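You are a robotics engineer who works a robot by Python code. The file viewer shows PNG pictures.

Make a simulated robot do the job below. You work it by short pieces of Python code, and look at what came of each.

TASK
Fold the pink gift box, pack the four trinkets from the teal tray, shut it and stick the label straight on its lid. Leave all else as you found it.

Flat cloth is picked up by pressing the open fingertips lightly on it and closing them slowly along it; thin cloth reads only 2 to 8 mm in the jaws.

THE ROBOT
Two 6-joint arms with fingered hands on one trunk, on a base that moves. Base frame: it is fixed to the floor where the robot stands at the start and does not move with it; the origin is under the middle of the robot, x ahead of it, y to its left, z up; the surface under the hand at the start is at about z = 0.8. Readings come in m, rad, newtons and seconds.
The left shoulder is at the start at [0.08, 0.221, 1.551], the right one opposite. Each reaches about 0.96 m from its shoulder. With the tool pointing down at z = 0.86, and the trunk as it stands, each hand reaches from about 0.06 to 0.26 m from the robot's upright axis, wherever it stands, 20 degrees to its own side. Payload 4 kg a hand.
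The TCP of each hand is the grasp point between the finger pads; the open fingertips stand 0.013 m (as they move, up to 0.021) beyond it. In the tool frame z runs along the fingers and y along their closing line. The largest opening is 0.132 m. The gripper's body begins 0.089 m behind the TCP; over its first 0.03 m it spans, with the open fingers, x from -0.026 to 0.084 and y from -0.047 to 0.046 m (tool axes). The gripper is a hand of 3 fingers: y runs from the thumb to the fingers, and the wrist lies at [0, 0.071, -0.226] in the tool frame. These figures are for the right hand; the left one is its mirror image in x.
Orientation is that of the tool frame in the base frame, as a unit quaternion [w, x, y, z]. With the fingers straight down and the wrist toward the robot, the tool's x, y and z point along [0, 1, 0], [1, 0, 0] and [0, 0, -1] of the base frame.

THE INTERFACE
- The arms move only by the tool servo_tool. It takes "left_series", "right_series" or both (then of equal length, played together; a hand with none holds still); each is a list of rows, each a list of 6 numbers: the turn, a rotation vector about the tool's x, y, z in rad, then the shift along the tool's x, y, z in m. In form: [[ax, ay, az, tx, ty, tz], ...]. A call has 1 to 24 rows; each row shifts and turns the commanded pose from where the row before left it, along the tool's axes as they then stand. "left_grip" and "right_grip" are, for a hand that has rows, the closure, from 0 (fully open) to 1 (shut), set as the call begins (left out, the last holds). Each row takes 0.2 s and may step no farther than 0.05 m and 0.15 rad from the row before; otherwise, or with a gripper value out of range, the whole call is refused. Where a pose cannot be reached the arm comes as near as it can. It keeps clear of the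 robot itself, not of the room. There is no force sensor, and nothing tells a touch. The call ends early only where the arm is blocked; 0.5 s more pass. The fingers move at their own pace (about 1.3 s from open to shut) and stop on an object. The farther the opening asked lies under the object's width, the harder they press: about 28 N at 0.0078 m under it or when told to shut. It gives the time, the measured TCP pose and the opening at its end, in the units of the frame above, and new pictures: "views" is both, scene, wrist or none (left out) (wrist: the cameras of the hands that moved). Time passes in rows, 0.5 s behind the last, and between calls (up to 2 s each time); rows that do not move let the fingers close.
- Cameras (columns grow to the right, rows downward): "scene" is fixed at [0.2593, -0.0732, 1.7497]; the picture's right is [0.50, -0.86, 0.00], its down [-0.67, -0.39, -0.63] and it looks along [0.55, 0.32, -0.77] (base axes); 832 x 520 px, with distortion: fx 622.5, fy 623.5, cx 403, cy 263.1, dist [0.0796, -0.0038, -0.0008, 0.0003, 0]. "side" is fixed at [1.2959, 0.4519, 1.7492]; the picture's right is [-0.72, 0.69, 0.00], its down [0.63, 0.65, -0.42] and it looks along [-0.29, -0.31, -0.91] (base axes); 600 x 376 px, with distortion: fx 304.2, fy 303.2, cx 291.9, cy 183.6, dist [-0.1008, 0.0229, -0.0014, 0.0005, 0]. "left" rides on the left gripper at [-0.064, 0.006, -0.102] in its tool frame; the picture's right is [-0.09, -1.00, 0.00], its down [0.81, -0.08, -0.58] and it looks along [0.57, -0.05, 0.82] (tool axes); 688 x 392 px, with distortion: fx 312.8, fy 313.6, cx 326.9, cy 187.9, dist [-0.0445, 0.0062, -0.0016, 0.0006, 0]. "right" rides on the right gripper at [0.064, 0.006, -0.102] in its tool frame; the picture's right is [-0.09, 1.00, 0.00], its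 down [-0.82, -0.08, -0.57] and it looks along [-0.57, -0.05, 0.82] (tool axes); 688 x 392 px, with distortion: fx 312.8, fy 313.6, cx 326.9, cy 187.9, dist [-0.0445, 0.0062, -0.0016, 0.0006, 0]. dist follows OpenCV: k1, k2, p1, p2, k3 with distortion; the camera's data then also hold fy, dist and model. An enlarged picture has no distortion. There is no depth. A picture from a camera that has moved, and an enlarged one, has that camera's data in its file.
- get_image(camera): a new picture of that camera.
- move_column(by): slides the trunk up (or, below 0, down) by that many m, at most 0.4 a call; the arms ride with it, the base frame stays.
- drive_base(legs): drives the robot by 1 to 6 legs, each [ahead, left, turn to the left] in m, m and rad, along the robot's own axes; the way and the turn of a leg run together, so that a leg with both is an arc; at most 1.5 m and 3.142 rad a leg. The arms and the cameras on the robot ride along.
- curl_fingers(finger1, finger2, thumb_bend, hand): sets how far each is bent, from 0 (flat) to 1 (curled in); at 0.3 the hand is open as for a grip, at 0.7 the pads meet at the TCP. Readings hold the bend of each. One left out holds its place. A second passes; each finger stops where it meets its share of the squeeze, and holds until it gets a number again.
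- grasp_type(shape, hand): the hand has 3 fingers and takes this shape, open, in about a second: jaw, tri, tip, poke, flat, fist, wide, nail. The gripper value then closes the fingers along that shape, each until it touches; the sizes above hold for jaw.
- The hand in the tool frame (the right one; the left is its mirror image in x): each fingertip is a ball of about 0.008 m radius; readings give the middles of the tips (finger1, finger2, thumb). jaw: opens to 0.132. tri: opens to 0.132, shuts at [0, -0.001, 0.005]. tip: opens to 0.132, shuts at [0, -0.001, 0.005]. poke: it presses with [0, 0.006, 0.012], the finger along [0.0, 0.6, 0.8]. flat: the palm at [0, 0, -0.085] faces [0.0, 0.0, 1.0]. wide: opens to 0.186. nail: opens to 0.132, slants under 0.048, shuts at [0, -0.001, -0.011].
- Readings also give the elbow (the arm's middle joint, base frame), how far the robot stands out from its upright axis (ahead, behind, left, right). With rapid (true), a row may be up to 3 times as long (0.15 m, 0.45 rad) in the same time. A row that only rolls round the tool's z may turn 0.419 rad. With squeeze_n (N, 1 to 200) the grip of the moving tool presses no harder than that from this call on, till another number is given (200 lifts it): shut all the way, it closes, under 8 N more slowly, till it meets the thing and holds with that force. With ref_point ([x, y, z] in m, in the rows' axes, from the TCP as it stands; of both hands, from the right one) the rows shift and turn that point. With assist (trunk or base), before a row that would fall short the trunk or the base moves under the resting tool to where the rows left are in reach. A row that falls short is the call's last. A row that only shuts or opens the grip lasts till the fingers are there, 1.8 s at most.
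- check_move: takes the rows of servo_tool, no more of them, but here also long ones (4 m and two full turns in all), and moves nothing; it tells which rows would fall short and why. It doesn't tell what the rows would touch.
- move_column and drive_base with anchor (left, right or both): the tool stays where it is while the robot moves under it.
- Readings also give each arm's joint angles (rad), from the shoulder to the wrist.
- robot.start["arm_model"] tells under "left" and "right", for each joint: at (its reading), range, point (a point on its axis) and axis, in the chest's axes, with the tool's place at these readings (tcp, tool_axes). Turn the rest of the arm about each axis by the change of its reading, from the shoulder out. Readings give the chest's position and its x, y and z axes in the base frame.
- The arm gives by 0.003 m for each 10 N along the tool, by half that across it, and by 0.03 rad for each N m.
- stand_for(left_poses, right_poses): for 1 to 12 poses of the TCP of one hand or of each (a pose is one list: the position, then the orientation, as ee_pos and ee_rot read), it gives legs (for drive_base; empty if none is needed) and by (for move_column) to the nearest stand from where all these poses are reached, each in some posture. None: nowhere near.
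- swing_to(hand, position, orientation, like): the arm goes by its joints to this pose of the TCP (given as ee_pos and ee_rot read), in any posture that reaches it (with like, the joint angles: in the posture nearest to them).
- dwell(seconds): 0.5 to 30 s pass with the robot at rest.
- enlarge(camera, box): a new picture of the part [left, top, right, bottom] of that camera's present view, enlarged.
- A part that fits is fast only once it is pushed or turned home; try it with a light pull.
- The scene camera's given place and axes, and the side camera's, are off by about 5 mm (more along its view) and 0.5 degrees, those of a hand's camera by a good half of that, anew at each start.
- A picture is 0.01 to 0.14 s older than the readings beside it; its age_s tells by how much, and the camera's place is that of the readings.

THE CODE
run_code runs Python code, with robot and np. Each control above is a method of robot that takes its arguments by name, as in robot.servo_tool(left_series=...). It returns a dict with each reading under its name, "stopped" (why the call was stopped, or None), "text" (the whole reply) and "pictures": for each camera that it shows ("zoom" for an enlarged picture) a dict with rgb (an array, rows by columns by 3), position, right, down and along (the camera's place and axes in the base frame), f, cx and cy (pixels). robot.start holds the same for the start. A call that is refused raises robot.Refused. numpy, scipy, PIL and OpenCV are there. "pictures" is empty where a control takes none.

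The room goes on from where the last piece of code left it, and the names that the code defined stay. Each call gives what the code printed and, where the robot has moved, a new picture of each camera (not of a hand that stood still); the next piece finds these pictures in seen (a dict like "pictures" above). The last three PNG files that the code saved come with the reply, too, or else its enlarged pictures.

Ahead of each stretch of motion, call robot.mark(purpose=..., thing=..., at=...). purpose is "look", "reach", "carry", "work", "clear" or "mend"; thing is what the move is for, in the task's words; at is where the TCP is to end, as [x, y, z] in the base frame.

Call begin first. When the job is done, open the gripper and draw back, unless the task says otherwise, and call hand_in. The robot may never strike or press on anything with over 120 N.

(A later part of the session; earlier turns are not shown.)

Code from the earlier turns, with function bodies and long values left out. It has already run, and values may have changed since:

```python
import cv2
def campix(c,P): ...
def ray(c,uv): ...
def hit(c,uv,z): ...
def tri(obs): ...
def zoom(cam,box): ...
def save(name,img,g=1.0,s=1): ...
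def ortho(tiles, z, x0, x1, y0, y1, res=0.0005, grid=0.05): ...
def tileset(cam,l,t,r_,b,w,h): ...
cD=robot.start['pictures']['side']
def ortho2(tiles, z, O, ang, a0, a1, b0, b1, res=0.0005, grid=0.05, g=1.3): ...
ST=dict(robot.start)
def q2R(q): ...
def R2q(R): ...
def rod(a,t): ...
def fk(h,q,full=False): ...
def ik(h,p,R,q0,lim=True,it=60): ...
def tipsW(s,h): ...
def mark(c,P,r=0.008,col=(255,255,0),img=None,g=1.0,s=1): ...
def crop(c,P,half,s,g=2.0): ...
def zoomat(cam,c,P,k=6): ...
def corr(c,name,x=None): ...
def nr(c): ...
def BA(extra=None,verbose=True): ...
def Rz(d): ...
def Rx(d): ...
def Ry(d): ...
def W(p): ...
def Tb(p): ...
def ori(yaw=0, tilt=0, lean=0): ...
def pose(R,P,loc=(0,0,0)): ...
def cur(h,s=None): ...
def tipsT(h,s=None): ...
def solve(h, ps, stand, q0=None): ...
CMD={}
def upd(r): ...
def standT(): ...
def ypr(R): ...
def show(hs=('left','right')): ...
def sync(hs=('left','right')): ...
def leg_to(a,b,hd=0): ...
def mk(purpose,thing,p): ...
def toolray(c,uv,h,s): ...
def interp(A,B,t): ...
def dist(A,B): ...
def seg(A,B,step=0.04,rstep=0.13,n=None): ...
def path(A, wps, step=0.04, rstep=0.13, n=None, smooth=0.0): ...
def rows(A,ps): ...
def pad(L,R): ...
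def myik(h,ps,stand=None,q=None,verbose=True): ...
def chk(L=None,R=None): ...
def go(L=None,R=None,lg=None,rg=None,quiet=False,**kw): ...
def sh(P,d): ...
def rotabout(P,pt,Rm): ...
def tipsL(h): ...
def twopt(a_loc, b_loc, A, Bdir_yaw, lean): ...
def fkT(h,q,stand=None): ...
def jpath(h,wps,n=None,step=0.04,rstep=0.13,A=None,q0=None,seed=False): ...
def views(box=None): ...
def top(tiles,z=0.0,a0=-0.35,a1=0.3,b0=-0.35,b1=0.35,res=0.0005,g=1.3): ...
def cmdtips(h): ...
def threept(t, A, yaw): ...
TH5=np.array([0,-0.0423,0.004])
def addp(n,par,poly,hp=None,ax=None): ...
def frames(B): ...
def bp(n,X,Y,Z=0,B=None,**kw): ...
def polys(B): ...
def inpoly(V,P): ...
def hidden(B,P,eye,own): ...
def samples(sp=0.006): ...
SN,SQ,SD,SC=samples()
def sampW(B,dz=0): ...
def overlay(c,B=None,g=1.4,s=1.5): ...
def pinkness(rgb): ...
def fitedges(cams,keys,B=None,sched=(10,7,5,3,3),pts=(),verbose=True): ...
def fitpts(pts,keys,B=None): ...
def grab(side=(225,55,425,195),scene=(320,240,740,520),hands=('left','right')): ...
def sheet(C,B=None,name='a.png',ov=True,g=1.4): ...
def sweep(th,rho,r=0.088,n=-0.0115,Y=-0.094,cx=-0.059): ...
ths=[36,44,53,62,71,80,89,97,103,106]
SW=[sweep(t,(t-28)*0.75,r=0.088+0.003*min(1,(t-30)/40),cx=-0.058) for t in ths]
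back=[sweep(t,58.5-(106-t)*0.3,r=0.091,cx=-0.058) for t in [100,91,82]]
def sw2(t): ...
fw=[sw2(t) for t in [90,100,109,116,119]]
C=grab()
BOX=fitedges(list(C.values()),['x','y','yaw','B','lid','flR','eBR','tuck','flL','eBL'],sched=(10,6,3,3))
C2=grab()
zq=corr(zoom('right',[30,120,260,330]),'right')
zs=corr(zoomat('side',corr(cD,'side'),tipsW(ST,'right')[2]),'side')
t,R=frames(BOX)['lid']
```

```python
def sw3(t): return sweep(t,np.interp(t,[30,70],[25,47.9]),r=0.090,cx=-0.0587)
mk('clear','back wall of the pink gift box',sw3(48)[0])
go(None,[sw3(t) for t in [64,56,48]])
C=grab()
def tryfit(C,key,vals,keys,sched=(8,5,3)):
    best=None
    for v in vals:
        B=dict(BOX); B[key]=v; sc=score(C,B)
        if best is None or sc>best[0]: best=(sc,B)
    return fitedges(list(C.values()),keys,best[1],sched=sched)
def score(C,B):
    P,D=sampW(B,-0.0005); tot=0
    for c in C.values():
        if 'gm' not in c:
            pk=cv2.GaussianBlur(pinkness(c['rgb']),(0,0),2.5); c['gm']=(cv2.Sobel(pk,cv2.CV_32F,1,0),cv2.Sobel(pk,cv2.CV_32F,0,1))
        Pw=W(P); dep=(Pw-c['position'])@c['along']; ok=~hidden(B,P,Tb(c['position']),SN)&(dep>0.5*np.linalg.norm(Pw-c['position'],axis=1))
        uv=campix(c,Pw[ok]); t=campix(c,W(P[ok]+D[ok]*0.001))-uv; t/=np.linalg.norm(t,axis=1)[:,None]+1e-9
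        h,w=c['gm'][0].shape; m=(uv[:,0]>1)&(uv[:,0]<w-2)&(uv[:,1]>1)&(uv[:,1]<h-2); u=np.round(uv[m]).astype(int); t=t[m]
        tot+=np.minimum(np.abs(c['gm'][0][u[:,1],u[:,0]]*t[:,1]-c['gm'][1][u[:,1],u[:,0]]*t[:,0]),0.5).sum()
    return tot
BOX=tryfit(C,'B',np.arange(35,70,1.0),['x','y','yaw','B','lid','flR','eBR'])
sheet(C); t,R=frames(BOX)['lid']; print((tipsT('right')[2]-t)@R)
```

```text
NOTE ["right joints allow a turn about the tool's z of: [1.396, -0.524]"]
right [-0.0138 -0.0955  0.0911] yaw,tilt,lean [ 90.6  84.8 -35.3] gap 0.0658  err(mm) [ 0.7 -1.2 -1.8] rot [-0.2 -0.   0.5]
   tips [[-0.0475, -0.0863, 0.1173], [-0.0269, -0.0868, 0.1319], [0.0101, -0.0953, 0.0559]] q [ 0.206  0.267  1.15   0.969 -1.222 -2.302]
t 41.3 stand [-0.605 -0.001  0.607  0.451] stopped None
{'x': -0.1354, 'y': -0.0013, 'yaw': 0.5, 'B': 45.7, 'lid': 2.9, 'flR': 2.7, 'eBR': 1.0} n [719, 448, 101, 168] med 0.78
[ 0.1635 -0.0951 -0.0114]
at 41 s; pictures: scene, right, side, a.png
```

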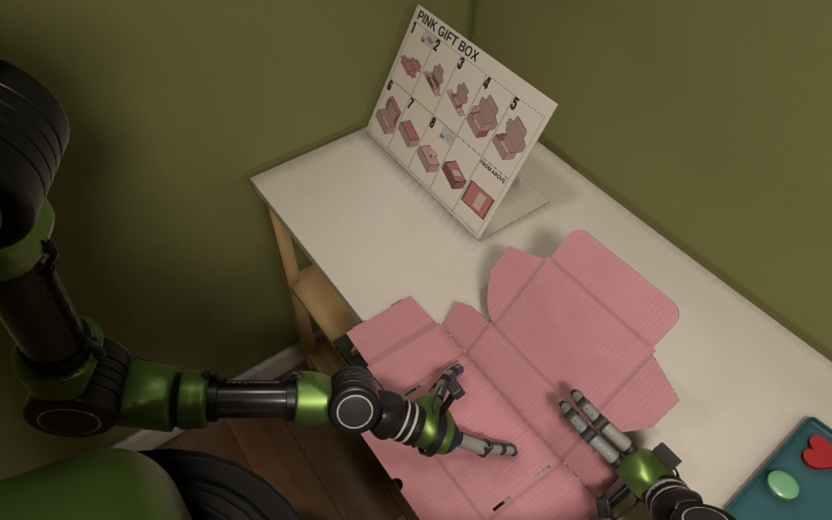

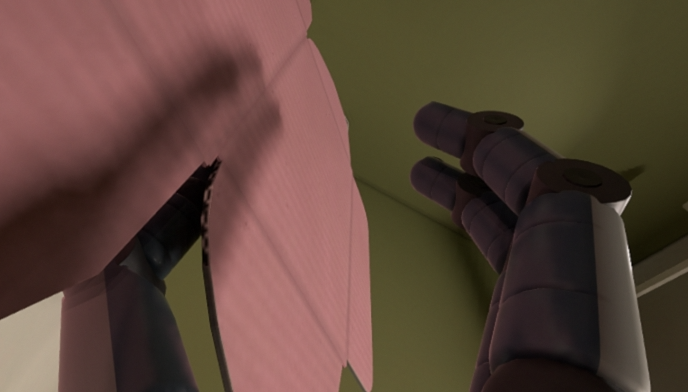

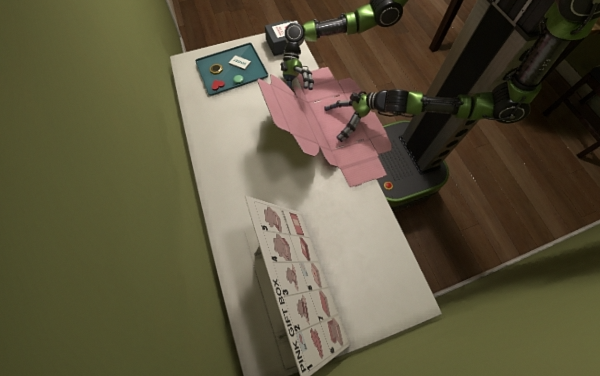

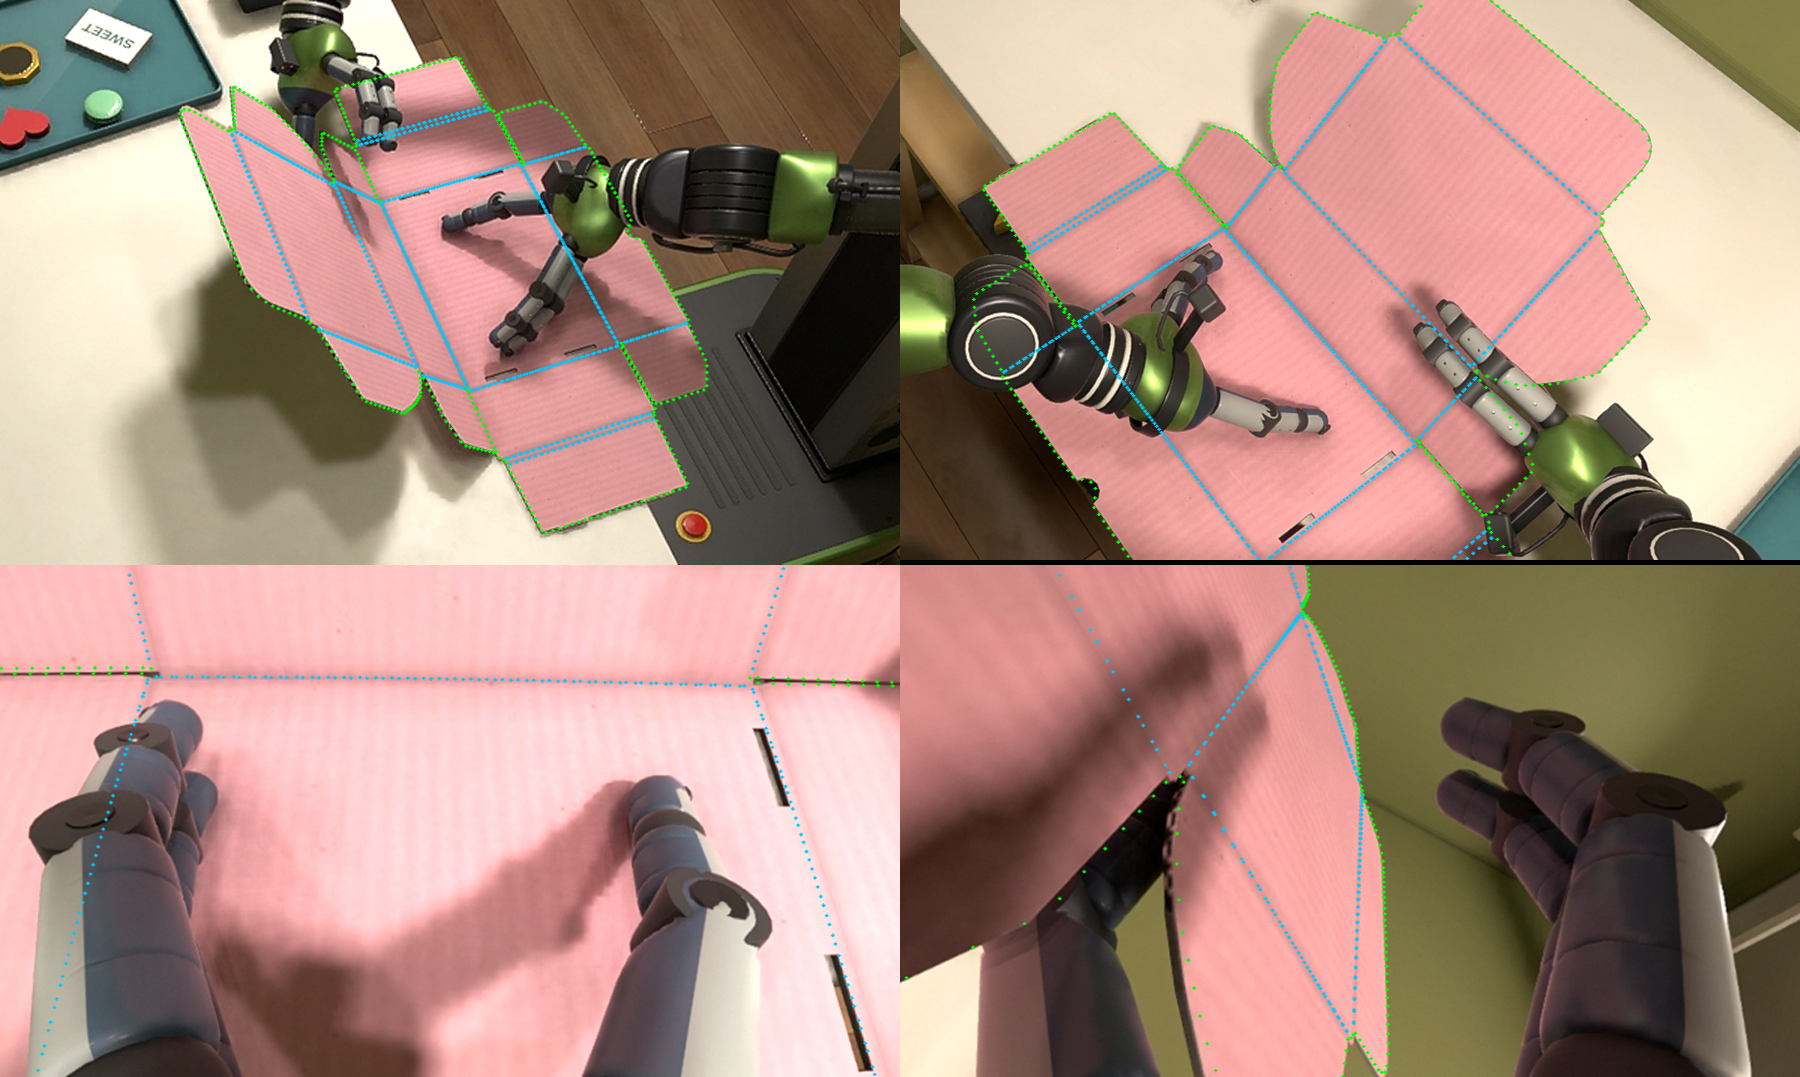

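```python
def sw3(t): return sweep(t,np.interp(t,[24,48],[15,35.3]),r=0.090,cx=-0.0587)
mk('clear','back wall of the pink gift box',sw3(27)[0])
go(None,[sw3(t) for t in [42,34,27]])
C=grab()
BOX=tryfit(C,'B',np.arange(18,50,1.0),['x','y','yaw','B','lid','flR','eBR'])
sheet(C); t,R=frames(BOX)['lid']; print((tipsT('right')[2]-t)@R, ST['right_fingertips'])
```

```text
NOTE ["right joints allow a turn about the tool's z of: [0.524, -0.698]"]
right [ 0.015  -0.0957  0.069 ] yaw,tilt,lean [ 90.3  85.1 -17.6] gap 0.0658  err(mm) [ 1.1 -1.4 -1.1] rot [ 0.1 -0.   0.3]
   tips [[-0.009, -0.0865, 0.1043], [0.0151, -0.0871, 0.1118], [0.0271, -0.0954, 0.0282]] q [ 0.185  0.469  0.806  0.869 -1.295 -2.142]
t 42.5 stand [-0.605 -0.001  0.607  0.451] stopped None
{'x': -0.135, 'y': -0.0016, 'yaw': 0.4, 'B': 44.2, 'lid': 2.4, 'flR': 2.4, 'eBR': -1.5} n [736, 434, 92, 180] med 0.73
[ 0.1552 -0.095  -0.0401] [[0.0122, 0.0415, 0.0058], [-0.013, 0.0414, 0.0051], [0.0008, -0.0424, 0.0038]]
at 42 s; pictures: scene, right, side, a.png
```

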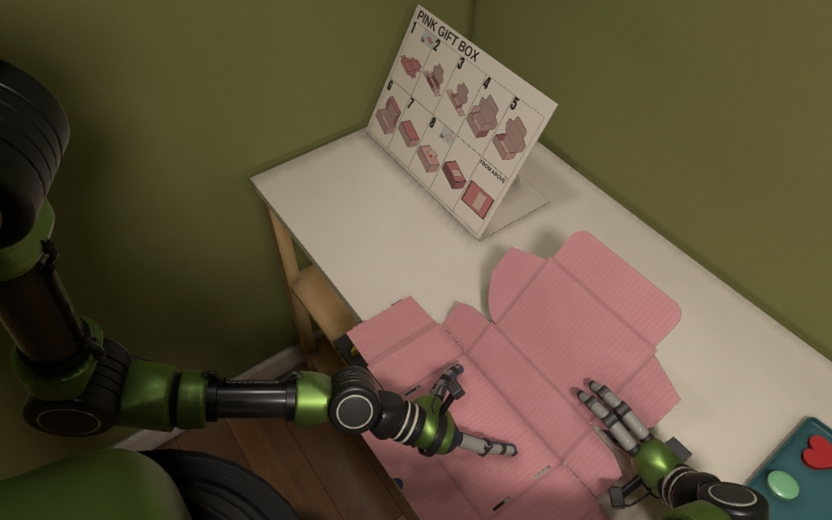

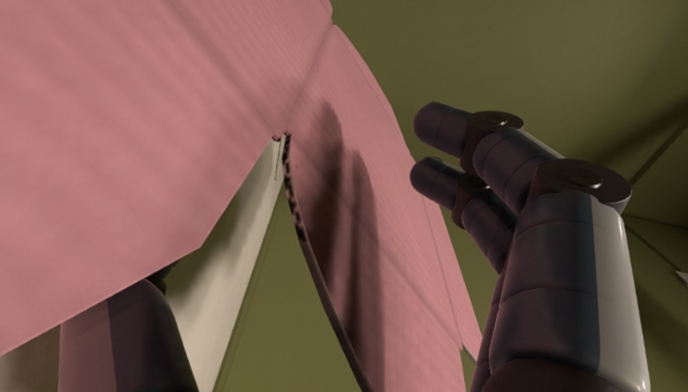

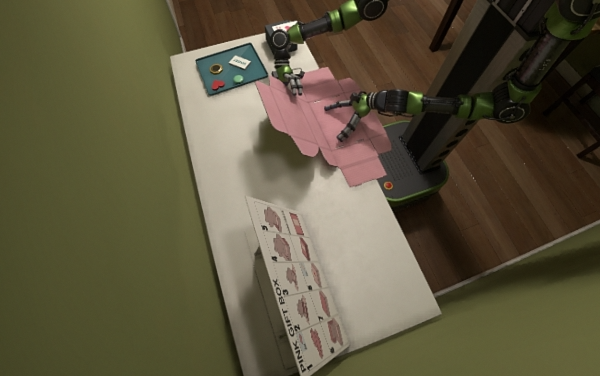

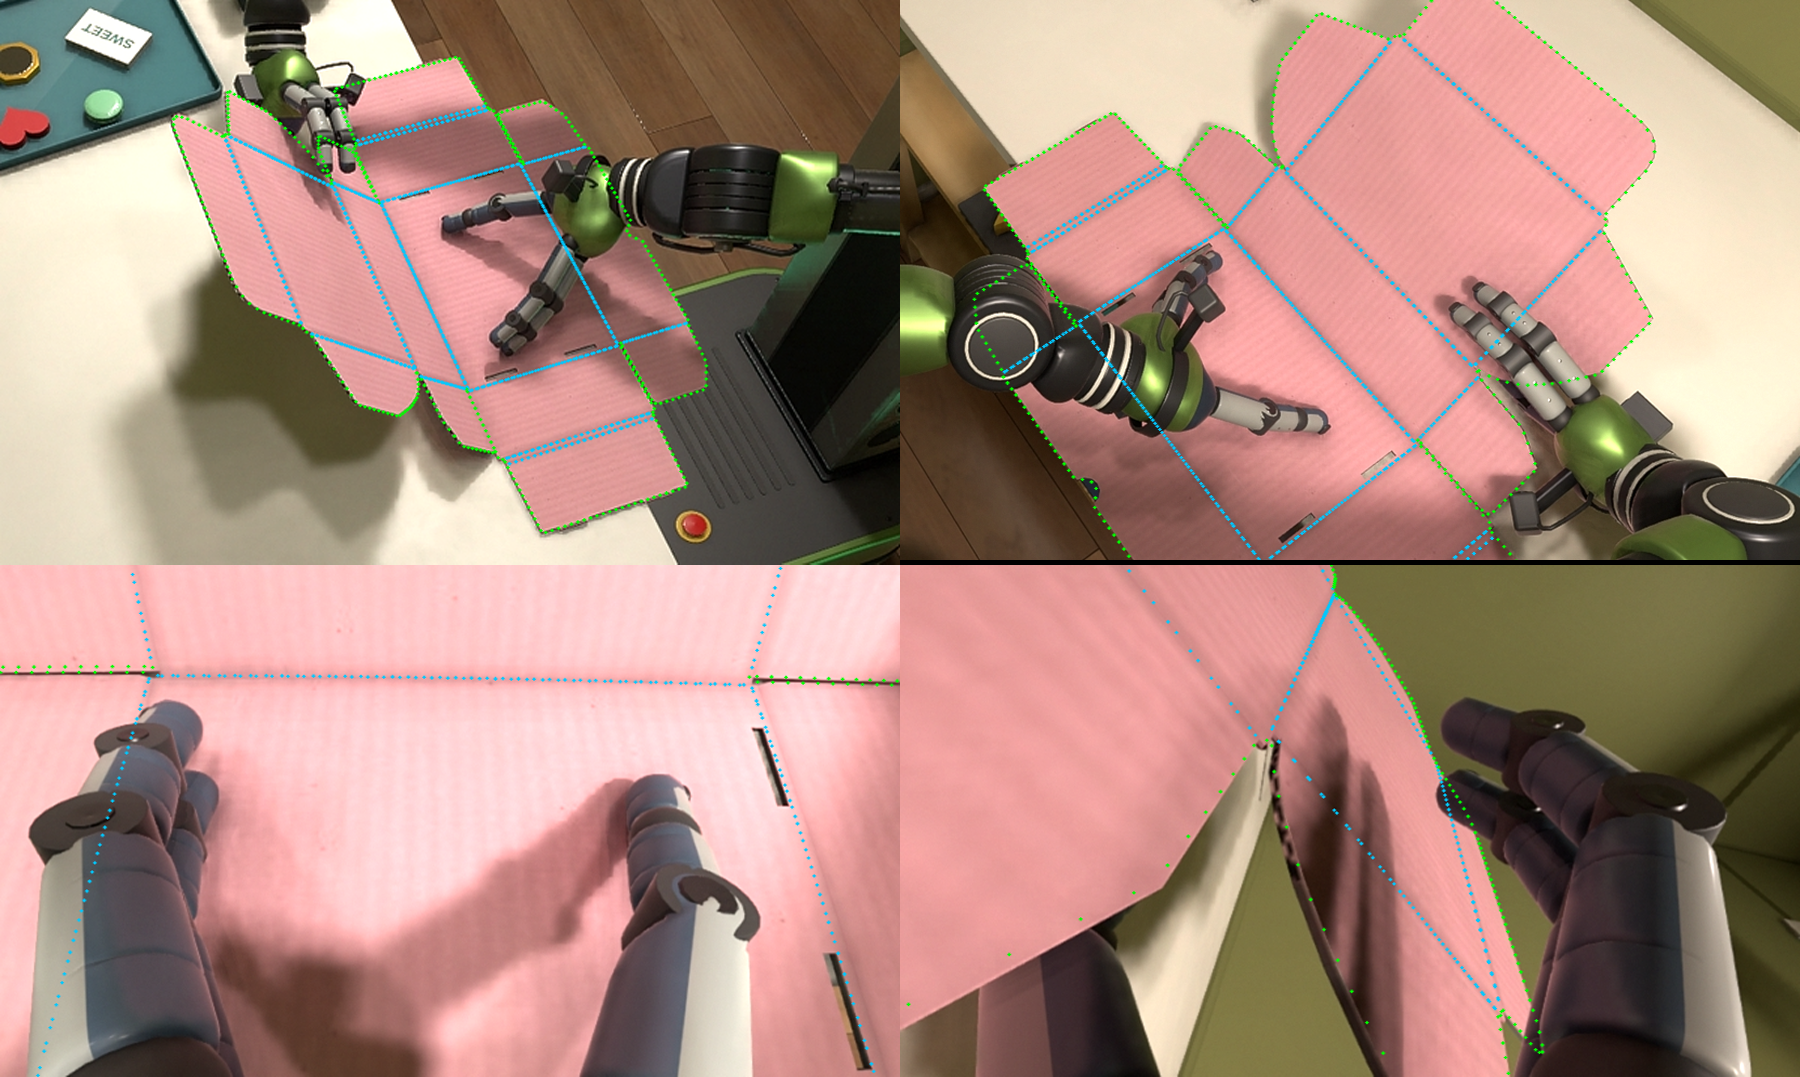

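```python
def inpanel(n,P,B=None):
    t,R=frames(B or BOX)[n]; return (np.array(P)-t)@R
BOX.update(flR=0.,eBR=0.,eBL=0.,flL=0.,tuck=0.,F=0.,oL=0.,oR=0.,z=0.0005)
def earpt(name,phi,r,s=0.05,d=0.0105,**kw):
    sx=1 if name[1]=='B' else -1; sy=1 if name[2]=='L' else -1
    return bp(name,sx*(0.0765+r),sy*(0.1145+s),-d,**{name:phi},**kw)
Re=Ry(-20)@ori(90,72,0)
wps=[pose(Re,earpt('eBR',0,0.05,0.052,0.02),TH5)]
arc=[pose(Re,earpt('eBR',f,np.interp(f,[0,90],[0.047,0.036]),B=None) if False else bp('eBR',0.0765+np.interp(f,[0,90],[0.047,0.036]),-0.1645,-0.0105,B=dict(BOX,eBR=f,B=np.interp(f,[0,40,90,150],[44,48,44,38]))),TH5) for f in [10,30,50,70,90,110,128,142,150]]
Rp=path(CMD['right'],wps,step=0.025)+arc
chk(None,Rp)
for P in Rp: print(P[0]+P[1]@TH5,P[0]+P[1]@[0.012,0.042,0.005],inpanel('B',P[0]+P[1]@[-0.012,0.042,0.005]))
```

```text
right 12 rows; ik err 0.0000 margin,row,joint (np.float64(0.53), 6, 4) max dq 0.16 q end [ 0.1   0.1   1.52  0.6  -1.37 -1.81]
right_series max step 0.025 turn 0.077
every row is in reach
[ 0.0152 -0.1184  0.0264] [-0.0223 -0.1037  0.1015] [ 0.1944 -0.1032  0.037 ]
[ 0.0037 -0.1428  0.0235] [-0.0345 -0.1219  0.0967] [ 0.1824 -0.1212  0.0425]
[-0.008  -0.1672  0.0208] [-0.0466 -0.1402  0.0918] [ 0.1703 -0.1394  0.0478]
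[-0.0242 -0.1662  0.0315] [-0.0628 -0.1392  0.1024] [ 0.1661 -0.1383  0.0667]
[-0.0398 -0.1636  0.0427] [-0.0784 -0.1366  0.1137] [ 0.1628 -0.1356  0.0857]
[-0.053  -0.1551  0.0515] [-0.0916 -0.1281  0.1225] [ 0.1595 -0.127   0.1011]
[-0.0617 -0.1418  0.0578] [-0.1003 -0.1148  0.1287] [ 0.1577 -0.1136  0.1116]
[-0.0664 -0.1254  0.0607] [-0.105  -0.0984  0.1317] [ 0.1565 -0.0971  0.1169]
[-0.0646 -0.1077  0.0612] [-0.1032 -0.0807  0.1322] [ 0.1583 -0.0794  0.1159]
[-0.0596 -0.0925  0.0577] [-0.0982 -0.0655  0.1286] [ 0.1594 -0.0643  0.1098]
[-0.0539 -0.0821  0.0523] [-0.0925 -0.0551  0.1232] [ 0.1598 -0.054   0.1019]
[-0.0501 -0.0771  0.0483] [-0.0887 -0.0501  0.1192] [ 0.1598 -0.049   0.0964]
at 42 s; pictures: scene, side
```

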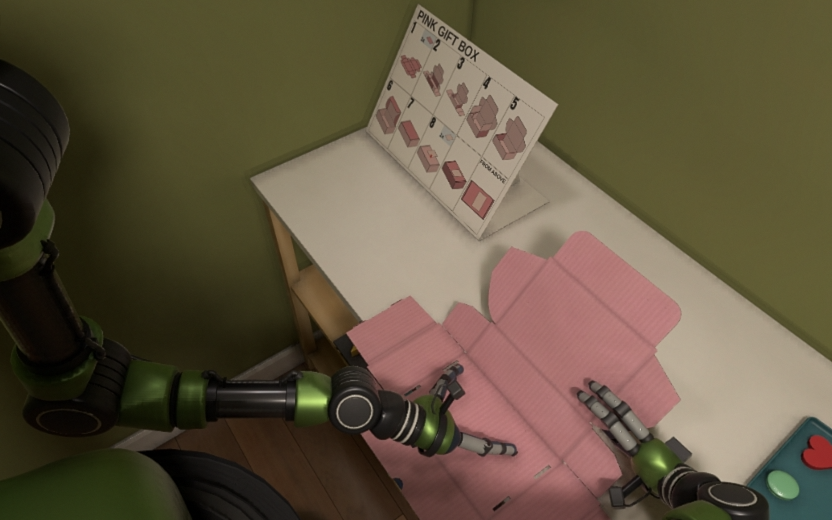

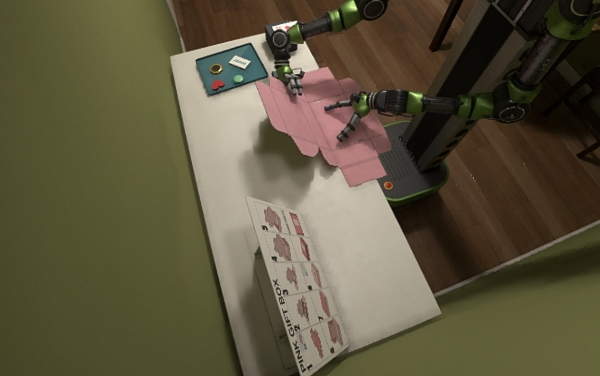

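```python
mk('work','right back ear of the pink gift box',Rp[-1][0])
go(None,Rp)
C=grab()
BOX['eBR']=145.
BOX=tryfit(C,'B',np.arange(18,50,1.0),['B','lid'],sched=(5,3))
BOX=tryfit(C,'eBR',np.arange(100,175,2.0),['x','y','yaw','B','lid','eBR'])
sheet(C); print(inpanel('eBR',tipsT('right')[2]),ST['right_fingertips'])
```

```text
NOTE ["right joints allow a turn about the tool's z of: [1.222, -0.873]"]
right [-0.0631 -0.0694  0.085 ] yaw,tilt,lean [ 90.2  71.7 -20.2] gap 0.065  err(mm) [ 1.2 -1.6 -2.2] rot [-0.2 -0.2  0.1]
   tips [[-0.0876, -0.0509, 0.1161], [-0.0639, -0.0516, 0.1249], [-0.0485, -0.0775, 0.0471]] q [ 0.101  0.089  1.527  0.599 -1.367 -1.82 ]
t 45.6 stand [-0.605 -0.001  0.607  0.565] stopped None
{'B': 37.5, 'lid': -0.4} n [770, 447, 125, 251] med 0.8
{'x': -0.1351, 'y': -0.0011, 'yaw': 0.3, 'B': 37.6, 'lid': -0.5, 'eBR': 153.1} n [774, 449, 126, 248] med 0.83
[ 0.1131 -0.1623 -0.012 ] [[0.0122, 0.0415, 0.0058], [-0.013, 0.0414, 0.0051], [-0.0006, -0.0411, 0.0049]]
at 46 s; pictures: scene, right, side, a.png
```

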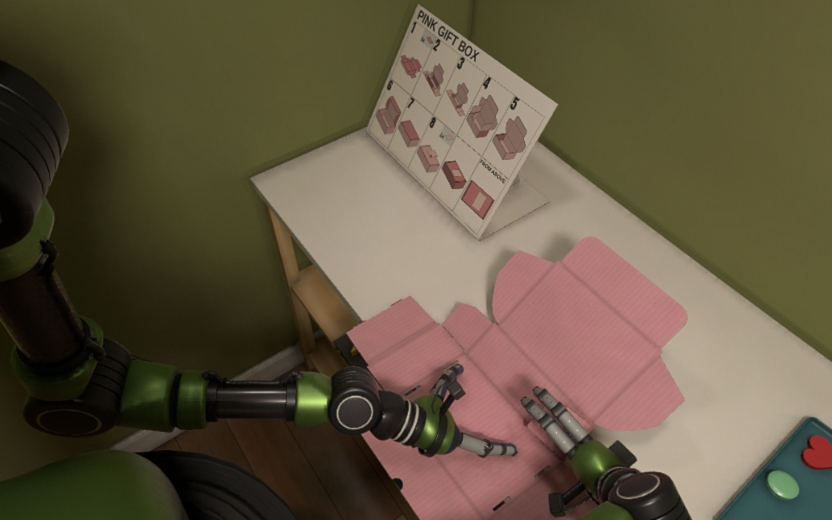

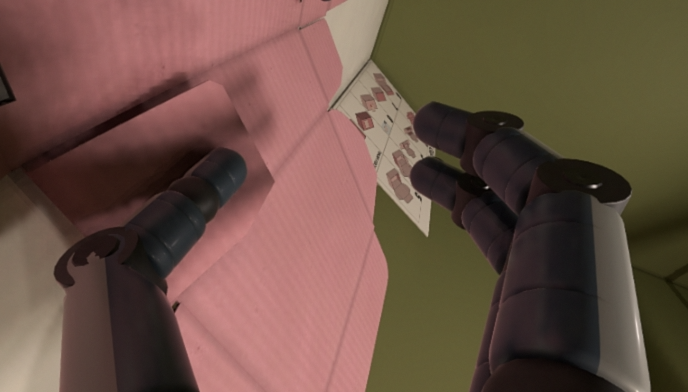

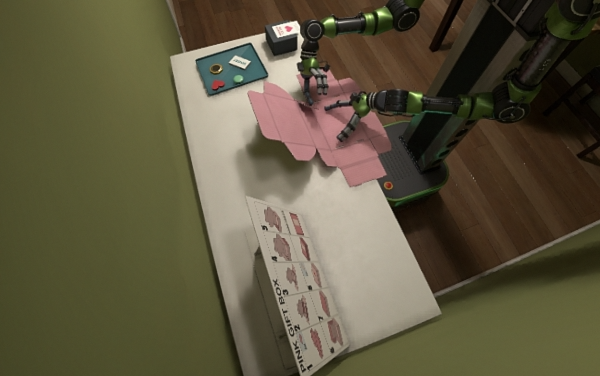

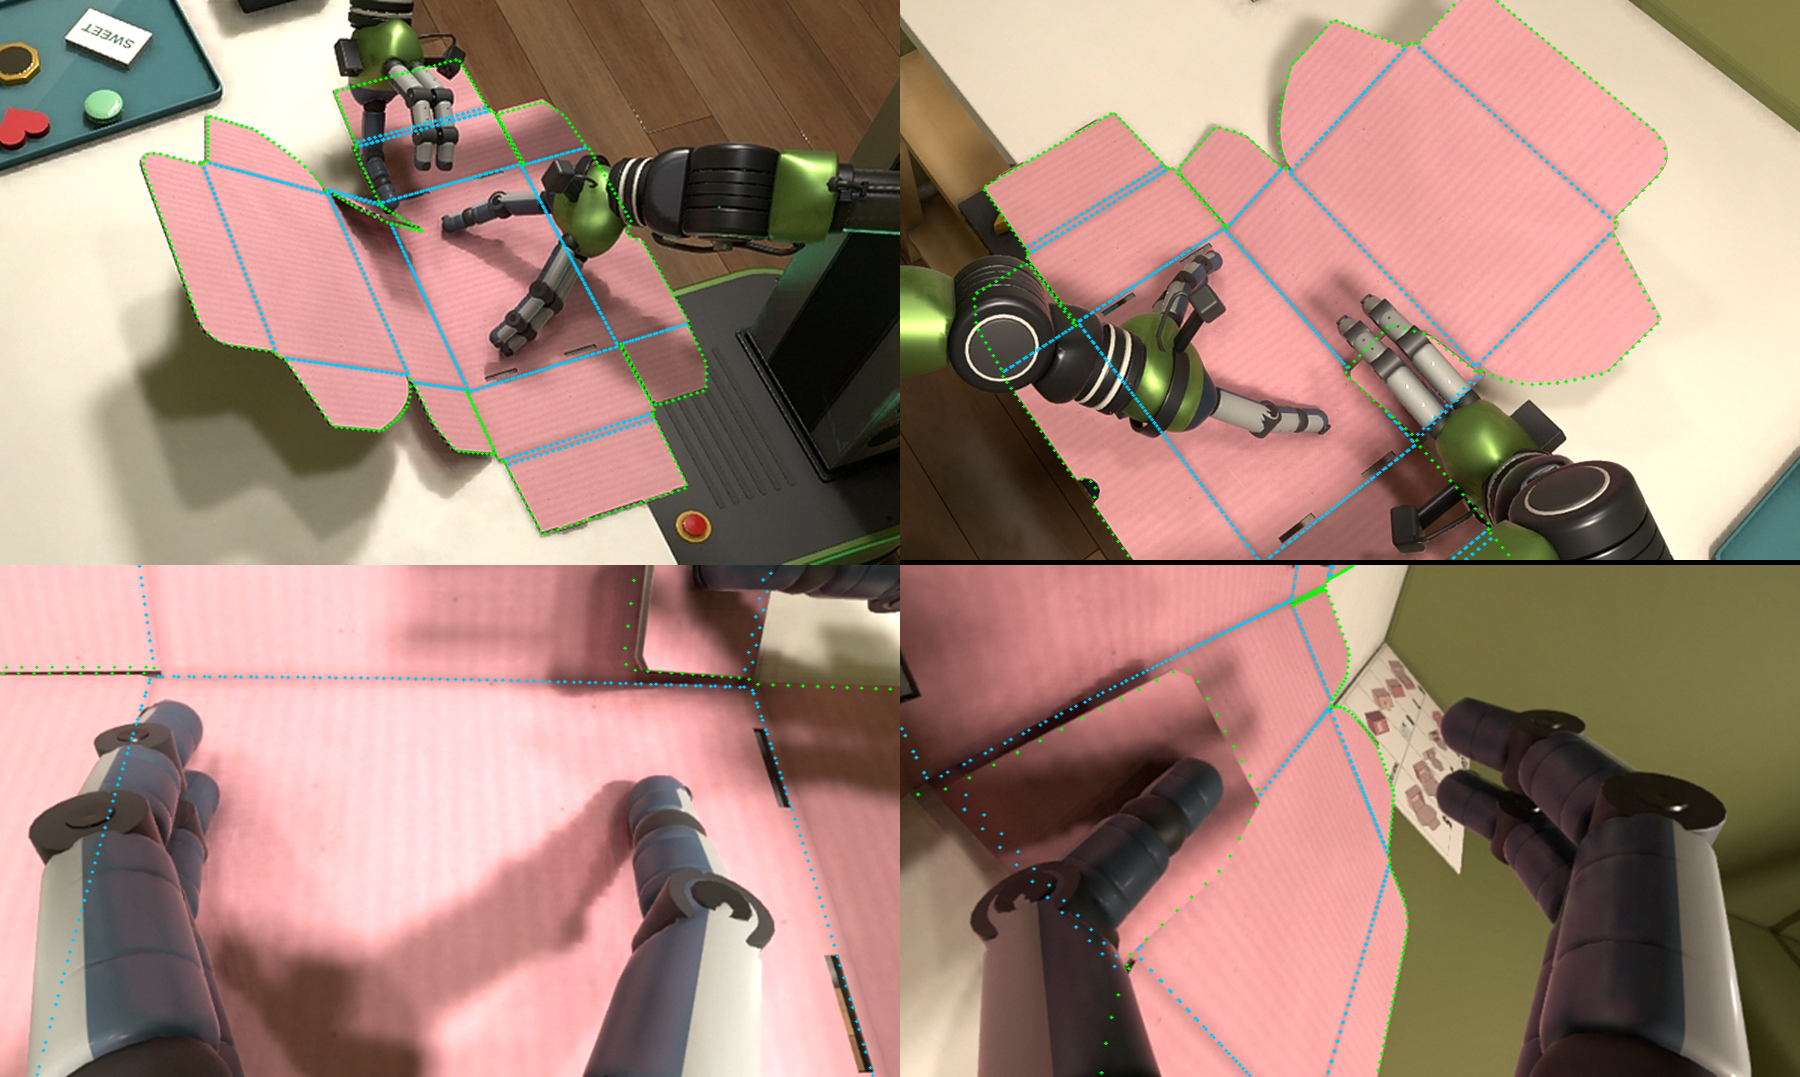

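```python
wps=[pose(Re,p,TH5) for p in [[-0.062,-0.10,0.060],[-0.070,-0.135,0.063],[-0.085,-0.175,0.062],[-0.10,-0.20,0.06]]]
mk('clear','right back ear of the pink gift box',wps[-1][0])
go(None,path(CMD['right'],wps,step=0.028,smooth=0.6))
C=grab()
BOX['eBR']=70.
BOX=tryfit(C,'B',np.arange(30,55,1.0),['B','lid'],sched=(5,3))
BOX=tryfit(C,'eBR',np.arange(30,120,2.0),['x','y','yaw','B','lid','eBR'])
sheet(C)
```

```text
NOTE ["right joints allow a turn about the tool's z of: [0.698, -0.873]"]
right [-0.1136 -0.1941  0.099 ] yaw,tilt,lean [ 90.2  71.8 -20.2] gap 0.0656  err(mm) [ 0.6 -3.3  0. ] rot [-0.2 -0.2  0.1]
   tips [[-0.1381, -0.1757, 0.1301], [-0.1145, -0.1763, 0.1389], [-0.0988, -0.203, 0.0606]] q [ 0.433  0.042  1.621  0.646 -1.597 -2.061]
t 47.4 stand [-0.605 -0.002  0.608  0.565] stopped None
{'B': 36.7, 'lid': 0.2} n [752, 418, 86, 382] med 0.79
{'x': -0.1344, 'y': -0.0016, 'yaw': 0.5, 'B': 36.5, 'lid': 0.8, 'eBR': 76.6} n [742, 426, 87, 375] med 0.78
at 47 s; pictures: scene, right, side, a.png
```

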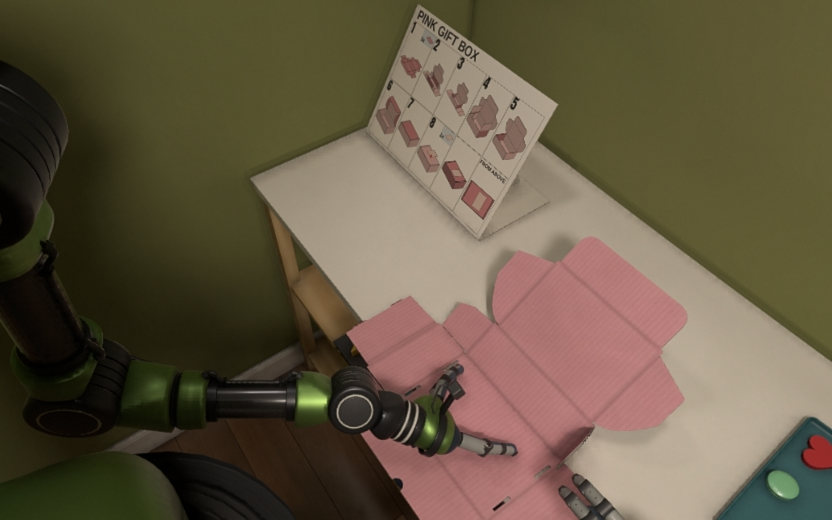

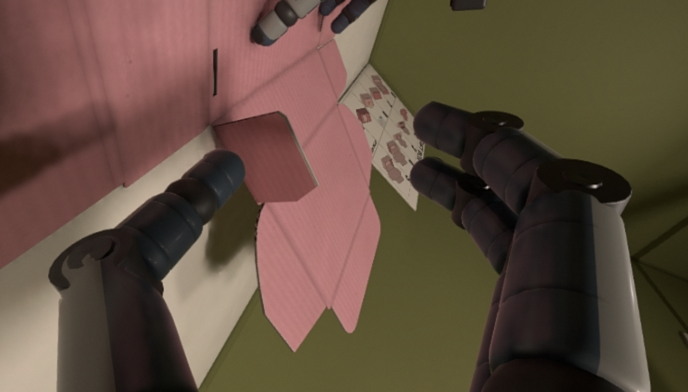

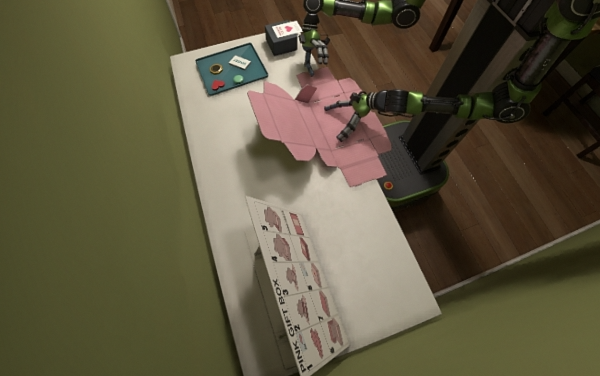

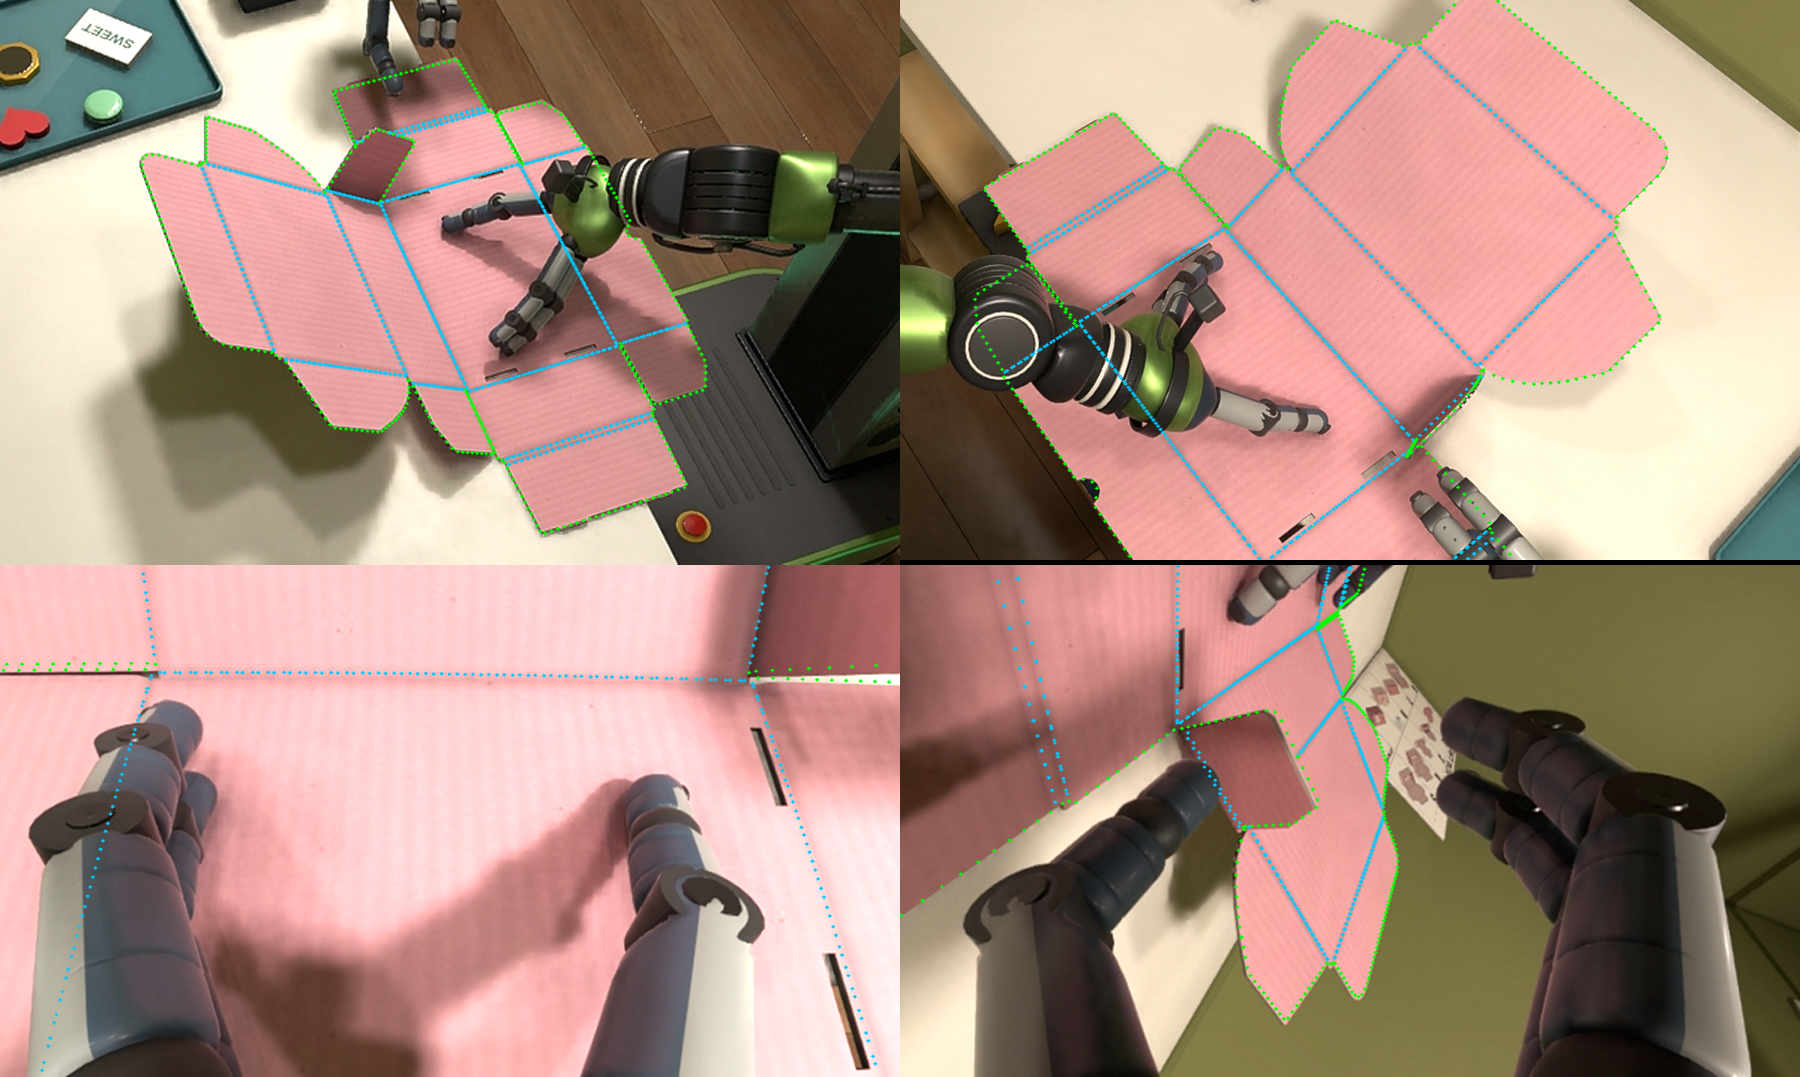

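```python
tl0=np.array([[-0.012,0.058,0.005],[0.012,0.058,0.005],[0,-0.059,0.004]])
H4=threept(tl0,[BOX['x']+0.036,0.092,0.0075],90)
H4p=sh(H4,[0,0,-0.0055])
A=CMD['left']
Lp=path(A,[sh(interp(A,H4,0.08),[0,0,0.016]),sh(interp(A,H4,0.95),[0,0,0.014]),sh(H4,[0,0,0.004])],step=0.02,rstep=0.125,smooth=0.5)+[H4p]
Rf=ori(55,75,0)
def fpt(th,r=0.055,Y=-0.055,d=0.0105): return bp('F',-(0.0765+r),Y,-d,F=th)
B=CMD['right']; P1=pose(Rf,fpt(0,0.105,-0.10,-0.03),TH5); P2=pose(Rf,fpt(0,0.098,-0.09,0.022),TH5); P3=pose(Rf,fpt(0,0.056,-0.055,0.016),TH5)
Rp=path(B,[P1,P2,P3],step=0.035,smooth=0.6)
n=max(len(Lp),len(Rp)); Rp=path(B,[P1,P2,P3],n=n,smooth=0.6)
arc=[pose(Rf,fpt(t),TH5) for t in [8,25,45,65,85,105,122,135]]
chk(Lp+[H4p]*(n-len(Lp)),Rp+arc)
for P in Rp+arc+[pose(Rf,fpt(172),TH5)]: print(P[0]+P[1]@TH5,P[0]+P[1]@[-0.012,0.042,0.005],P[0]+P[1]@[0,-0.05,-0.048],P[0]+P[1]@[0,-0.046,-0.11])
```

```text
left 18 rows; ik err 0.0000 margin,row,joint (np.float64(0.52), 8, 4) max dq 0.16 q end [-0.27  0.18  1.46  0.67 -1.46  1.82]
right 18 rows; ik err 0.0000 margin,row,joint (np.float64(0.43), 0, 4) max dq 0.17 q end [-0.02 -0.38  1.97  0.51 -1.24 -1.01]
left_series max step 0.014 turn 0.112
right_series max step 0.033 turn 0.104
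right hand would fall short: row 5, 6, 7 (row 5: the arm would meet the robot's body; short by 0.032 m and 0.105 rad; another posture of the arm reaches the last pose; with assist the robot looks for a place from which the rows are in reach)
[-0.1321 -0.1863  0.0552] [-0.142  -0.16    0.1356] [-0.1394 -0.2378  0.0624] [-0.1513 -0.2952  0.0832]
[-0.1643 -0.1723  0.0505] [-0.168  -0.1473  0.1318] [-0.1758 -0.2231  0.057 ] [-0.1918 -0.2797  0.0771]
[-0.1965 -0.158   0.046 ] [-0.1941 -0.1349  0.1279] [-0.2121 -0.2078  0.052 ] [-0.2322 -0.2633  0.0716]
[-0.2287 -0.1435  0.0416] [-0.2204 -0.1227  0.1238] [-0.2484 -0.1919  0.0473] [-0.2724 -0.2458  0.0666]
[-0.2608 -0.1287  0.0373] [-0.2468 -0.1109  0.1194] [-0.2845 -0.1753  0.0429] [-0.3123 -0.2274  0.0623]
[-0.2925 -0.1138  0.033 ] [-0.2732 -0.0993  0.1146] [-0.32   -0.1582  0.0388] [-0.3513 -0.2081  0.0584]
[-0.3099 -0.1022  0.0177] [-0.2875 -0.09    0.099 ] [-0.3395 -0.1452  0.0237] [-0.3729 -0.1937  0.0436]
[-0.3074 -0.0935 -0.0076] [-0.2845 -0.0817  0.0736] [-0.3374 -0.1363 -0.0015] [-0.3711 -0.1845  0.0184]
[-0.291  -0.0786 -0.0186] [-0.2681 -0.0668  0.0626] [-0.321  -0.1214 -0.0126] [-0.3547 -0.1696  0.0073]
[-0.2664 -0.0577 -0.0155] [-0.2435 -0.0459  0.0657] [-0.2964 -0.1005 -0.0095] [-0.3301 -0.1487  0.0104]
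[-0.2663 -0.0577 -0.0023] [-0.2434 -0.0459  0.0789] [-0.2962 -0.1005  0.0038] [-0.33   -0.1487  0.0237]
[-0.2644 -0.0577  0.0142] [-0.2415 -0.0459  0.0953] [-0.2944 -0.1005  0.0202] [-0.3281 -0.1487  0.0401]
[-0.2562 -0.0576  0.0317] [-0.2333 -0.0458  0.1129] [-0.2862 -0.1004  0.0378] [-0.3199 -0.1486  0.0577]
[-0.2425 -0.0575  0.0455] [-0.2196 -0.0457  0.1266] [-0.2725 -0.1003  0.0515] [-0.3062 -0.1485  0.0714]
[-0.2249 -0.0574  0.0537] [-0.202  -0.0456  0.1349] [-0.2549 -0.1001  0.0597] [-0.2887 -0.1484  0.0796]
[-0.2056 -0.0572  0.0554] [-0.1827 -0.0454  0.1366] [-0.2356 -0.1     0.0614] [-0.2693 -0.1482  0.0813]
[-0.1896 -0.0571  0.0516] [-0.1667 -0.0453  0.1327] [-0.2195 -0.0999  0.0576] [-0.2533 -0.1481  0.0775]
[-0.1784 -0.057   0.0455] [-0.1555 -0.0452  0.1267] [-0.2084 -0.0998  0.0516] [-0.2422 -0.148   0.0715]
[-0.1573 -0.0568  0.0171] [-0.1344 -0.045   0.0982] [-0.1873 -0.0996  0.0231] [-0.221  -0.1478  0.043 ]
at 47 s; pictures: scene, side
```

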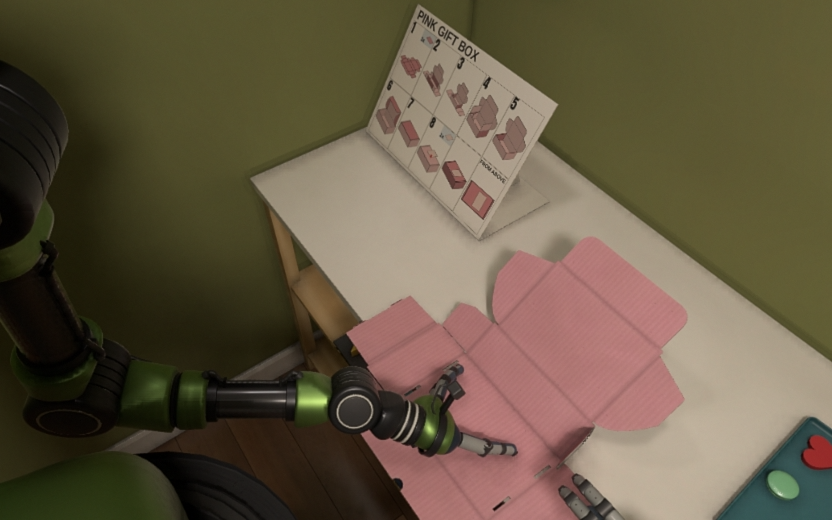

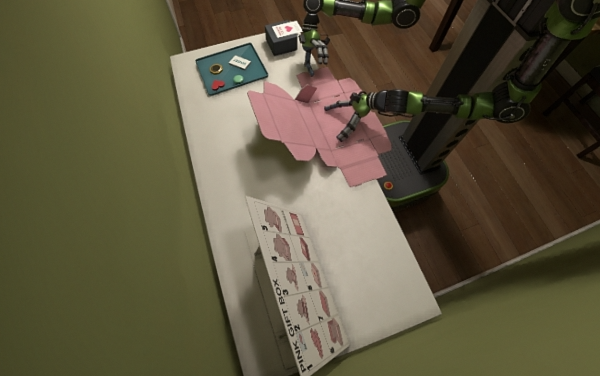

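```python
def reach(L=None,R=None):
    L,R,n=pad(L,R); kw={}
    if L is not None: kw['left_series']=rows(CMD['left'],L)[:24]
    if R is not None: kw['right_series']=rows(CMD['right'],R)[:24]
    return robot.check_move(**kw)['text'].split('\n')[0][:200]
for yaw,tilt,Y in [(40,68,-0.055),(35,68,-0.05),(45,65,-0.04),(75,68,-0.05)]:
    Rf=ori(yaw,tilt,0)
    P0=pose(Rf,[-0.24,-0.10,0.04],TH5)
    P1=pose(Rf,fpt(0,0.100,Y-0.02,-0.025),TH5); P2=pose(Rf,fpt(0,0.095,Y-0.018,0.022),TH5); P3=pose(Rf,fpt(0,0.058,Y,0.018),TH5)
    Rp=path(B,[(P0[0],interp(B,P0,0.8)[1]),P1,P2,P3],step=0.035,smooth=0.6)
    arc=[pose(Rf,fpt(t,0.057,Y),TH5) for t in [8,25,45,65,85,105,122,135,155,172]]
    Lq=Lp+[H4p]*(len(Rp)-len(Lp))
    print(yaw,tilt,len(Lp),len(Rp),reach(Lq,Rp+arc)); myik('right',Rp+arc)
```

```text
40 68 10 11 every row is in reach
right 21 rows; ik err 0.0000 margin,row,joint (np.float64(0.4), 15, 2) max dq 0.28 q end [-0.22 -0.36  1.93  0.23 -1.15 -0.52]
35 68 10 12 every row is in reach
right 22 rows; ik err 0.0000 margin,row,joint (np.float64(0.39), 8, 1) max dq 0.39 q end [-0.3  -0.37  1.94  0.16 -1.11 -0.34]
45 65 10 11 every row is in reach
right 21 rows; ik err 0.0000 margin,row,joint (np.float64(0.4), 7, 2) max dq 0.27 q end [-0.25 -0.31  1.92  0.23 -1.24 -0.56]
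75 68 10 10 every row is in reach
right 20 rows; ik err 0.0000 margin,row,joint (np.float64(0.41), 1, 4) max dq 0.10 q end [-0.01 -0.14  1.75  0.47 -1.48 -1.3 ]
at 47 s; pictures: scene, side
```

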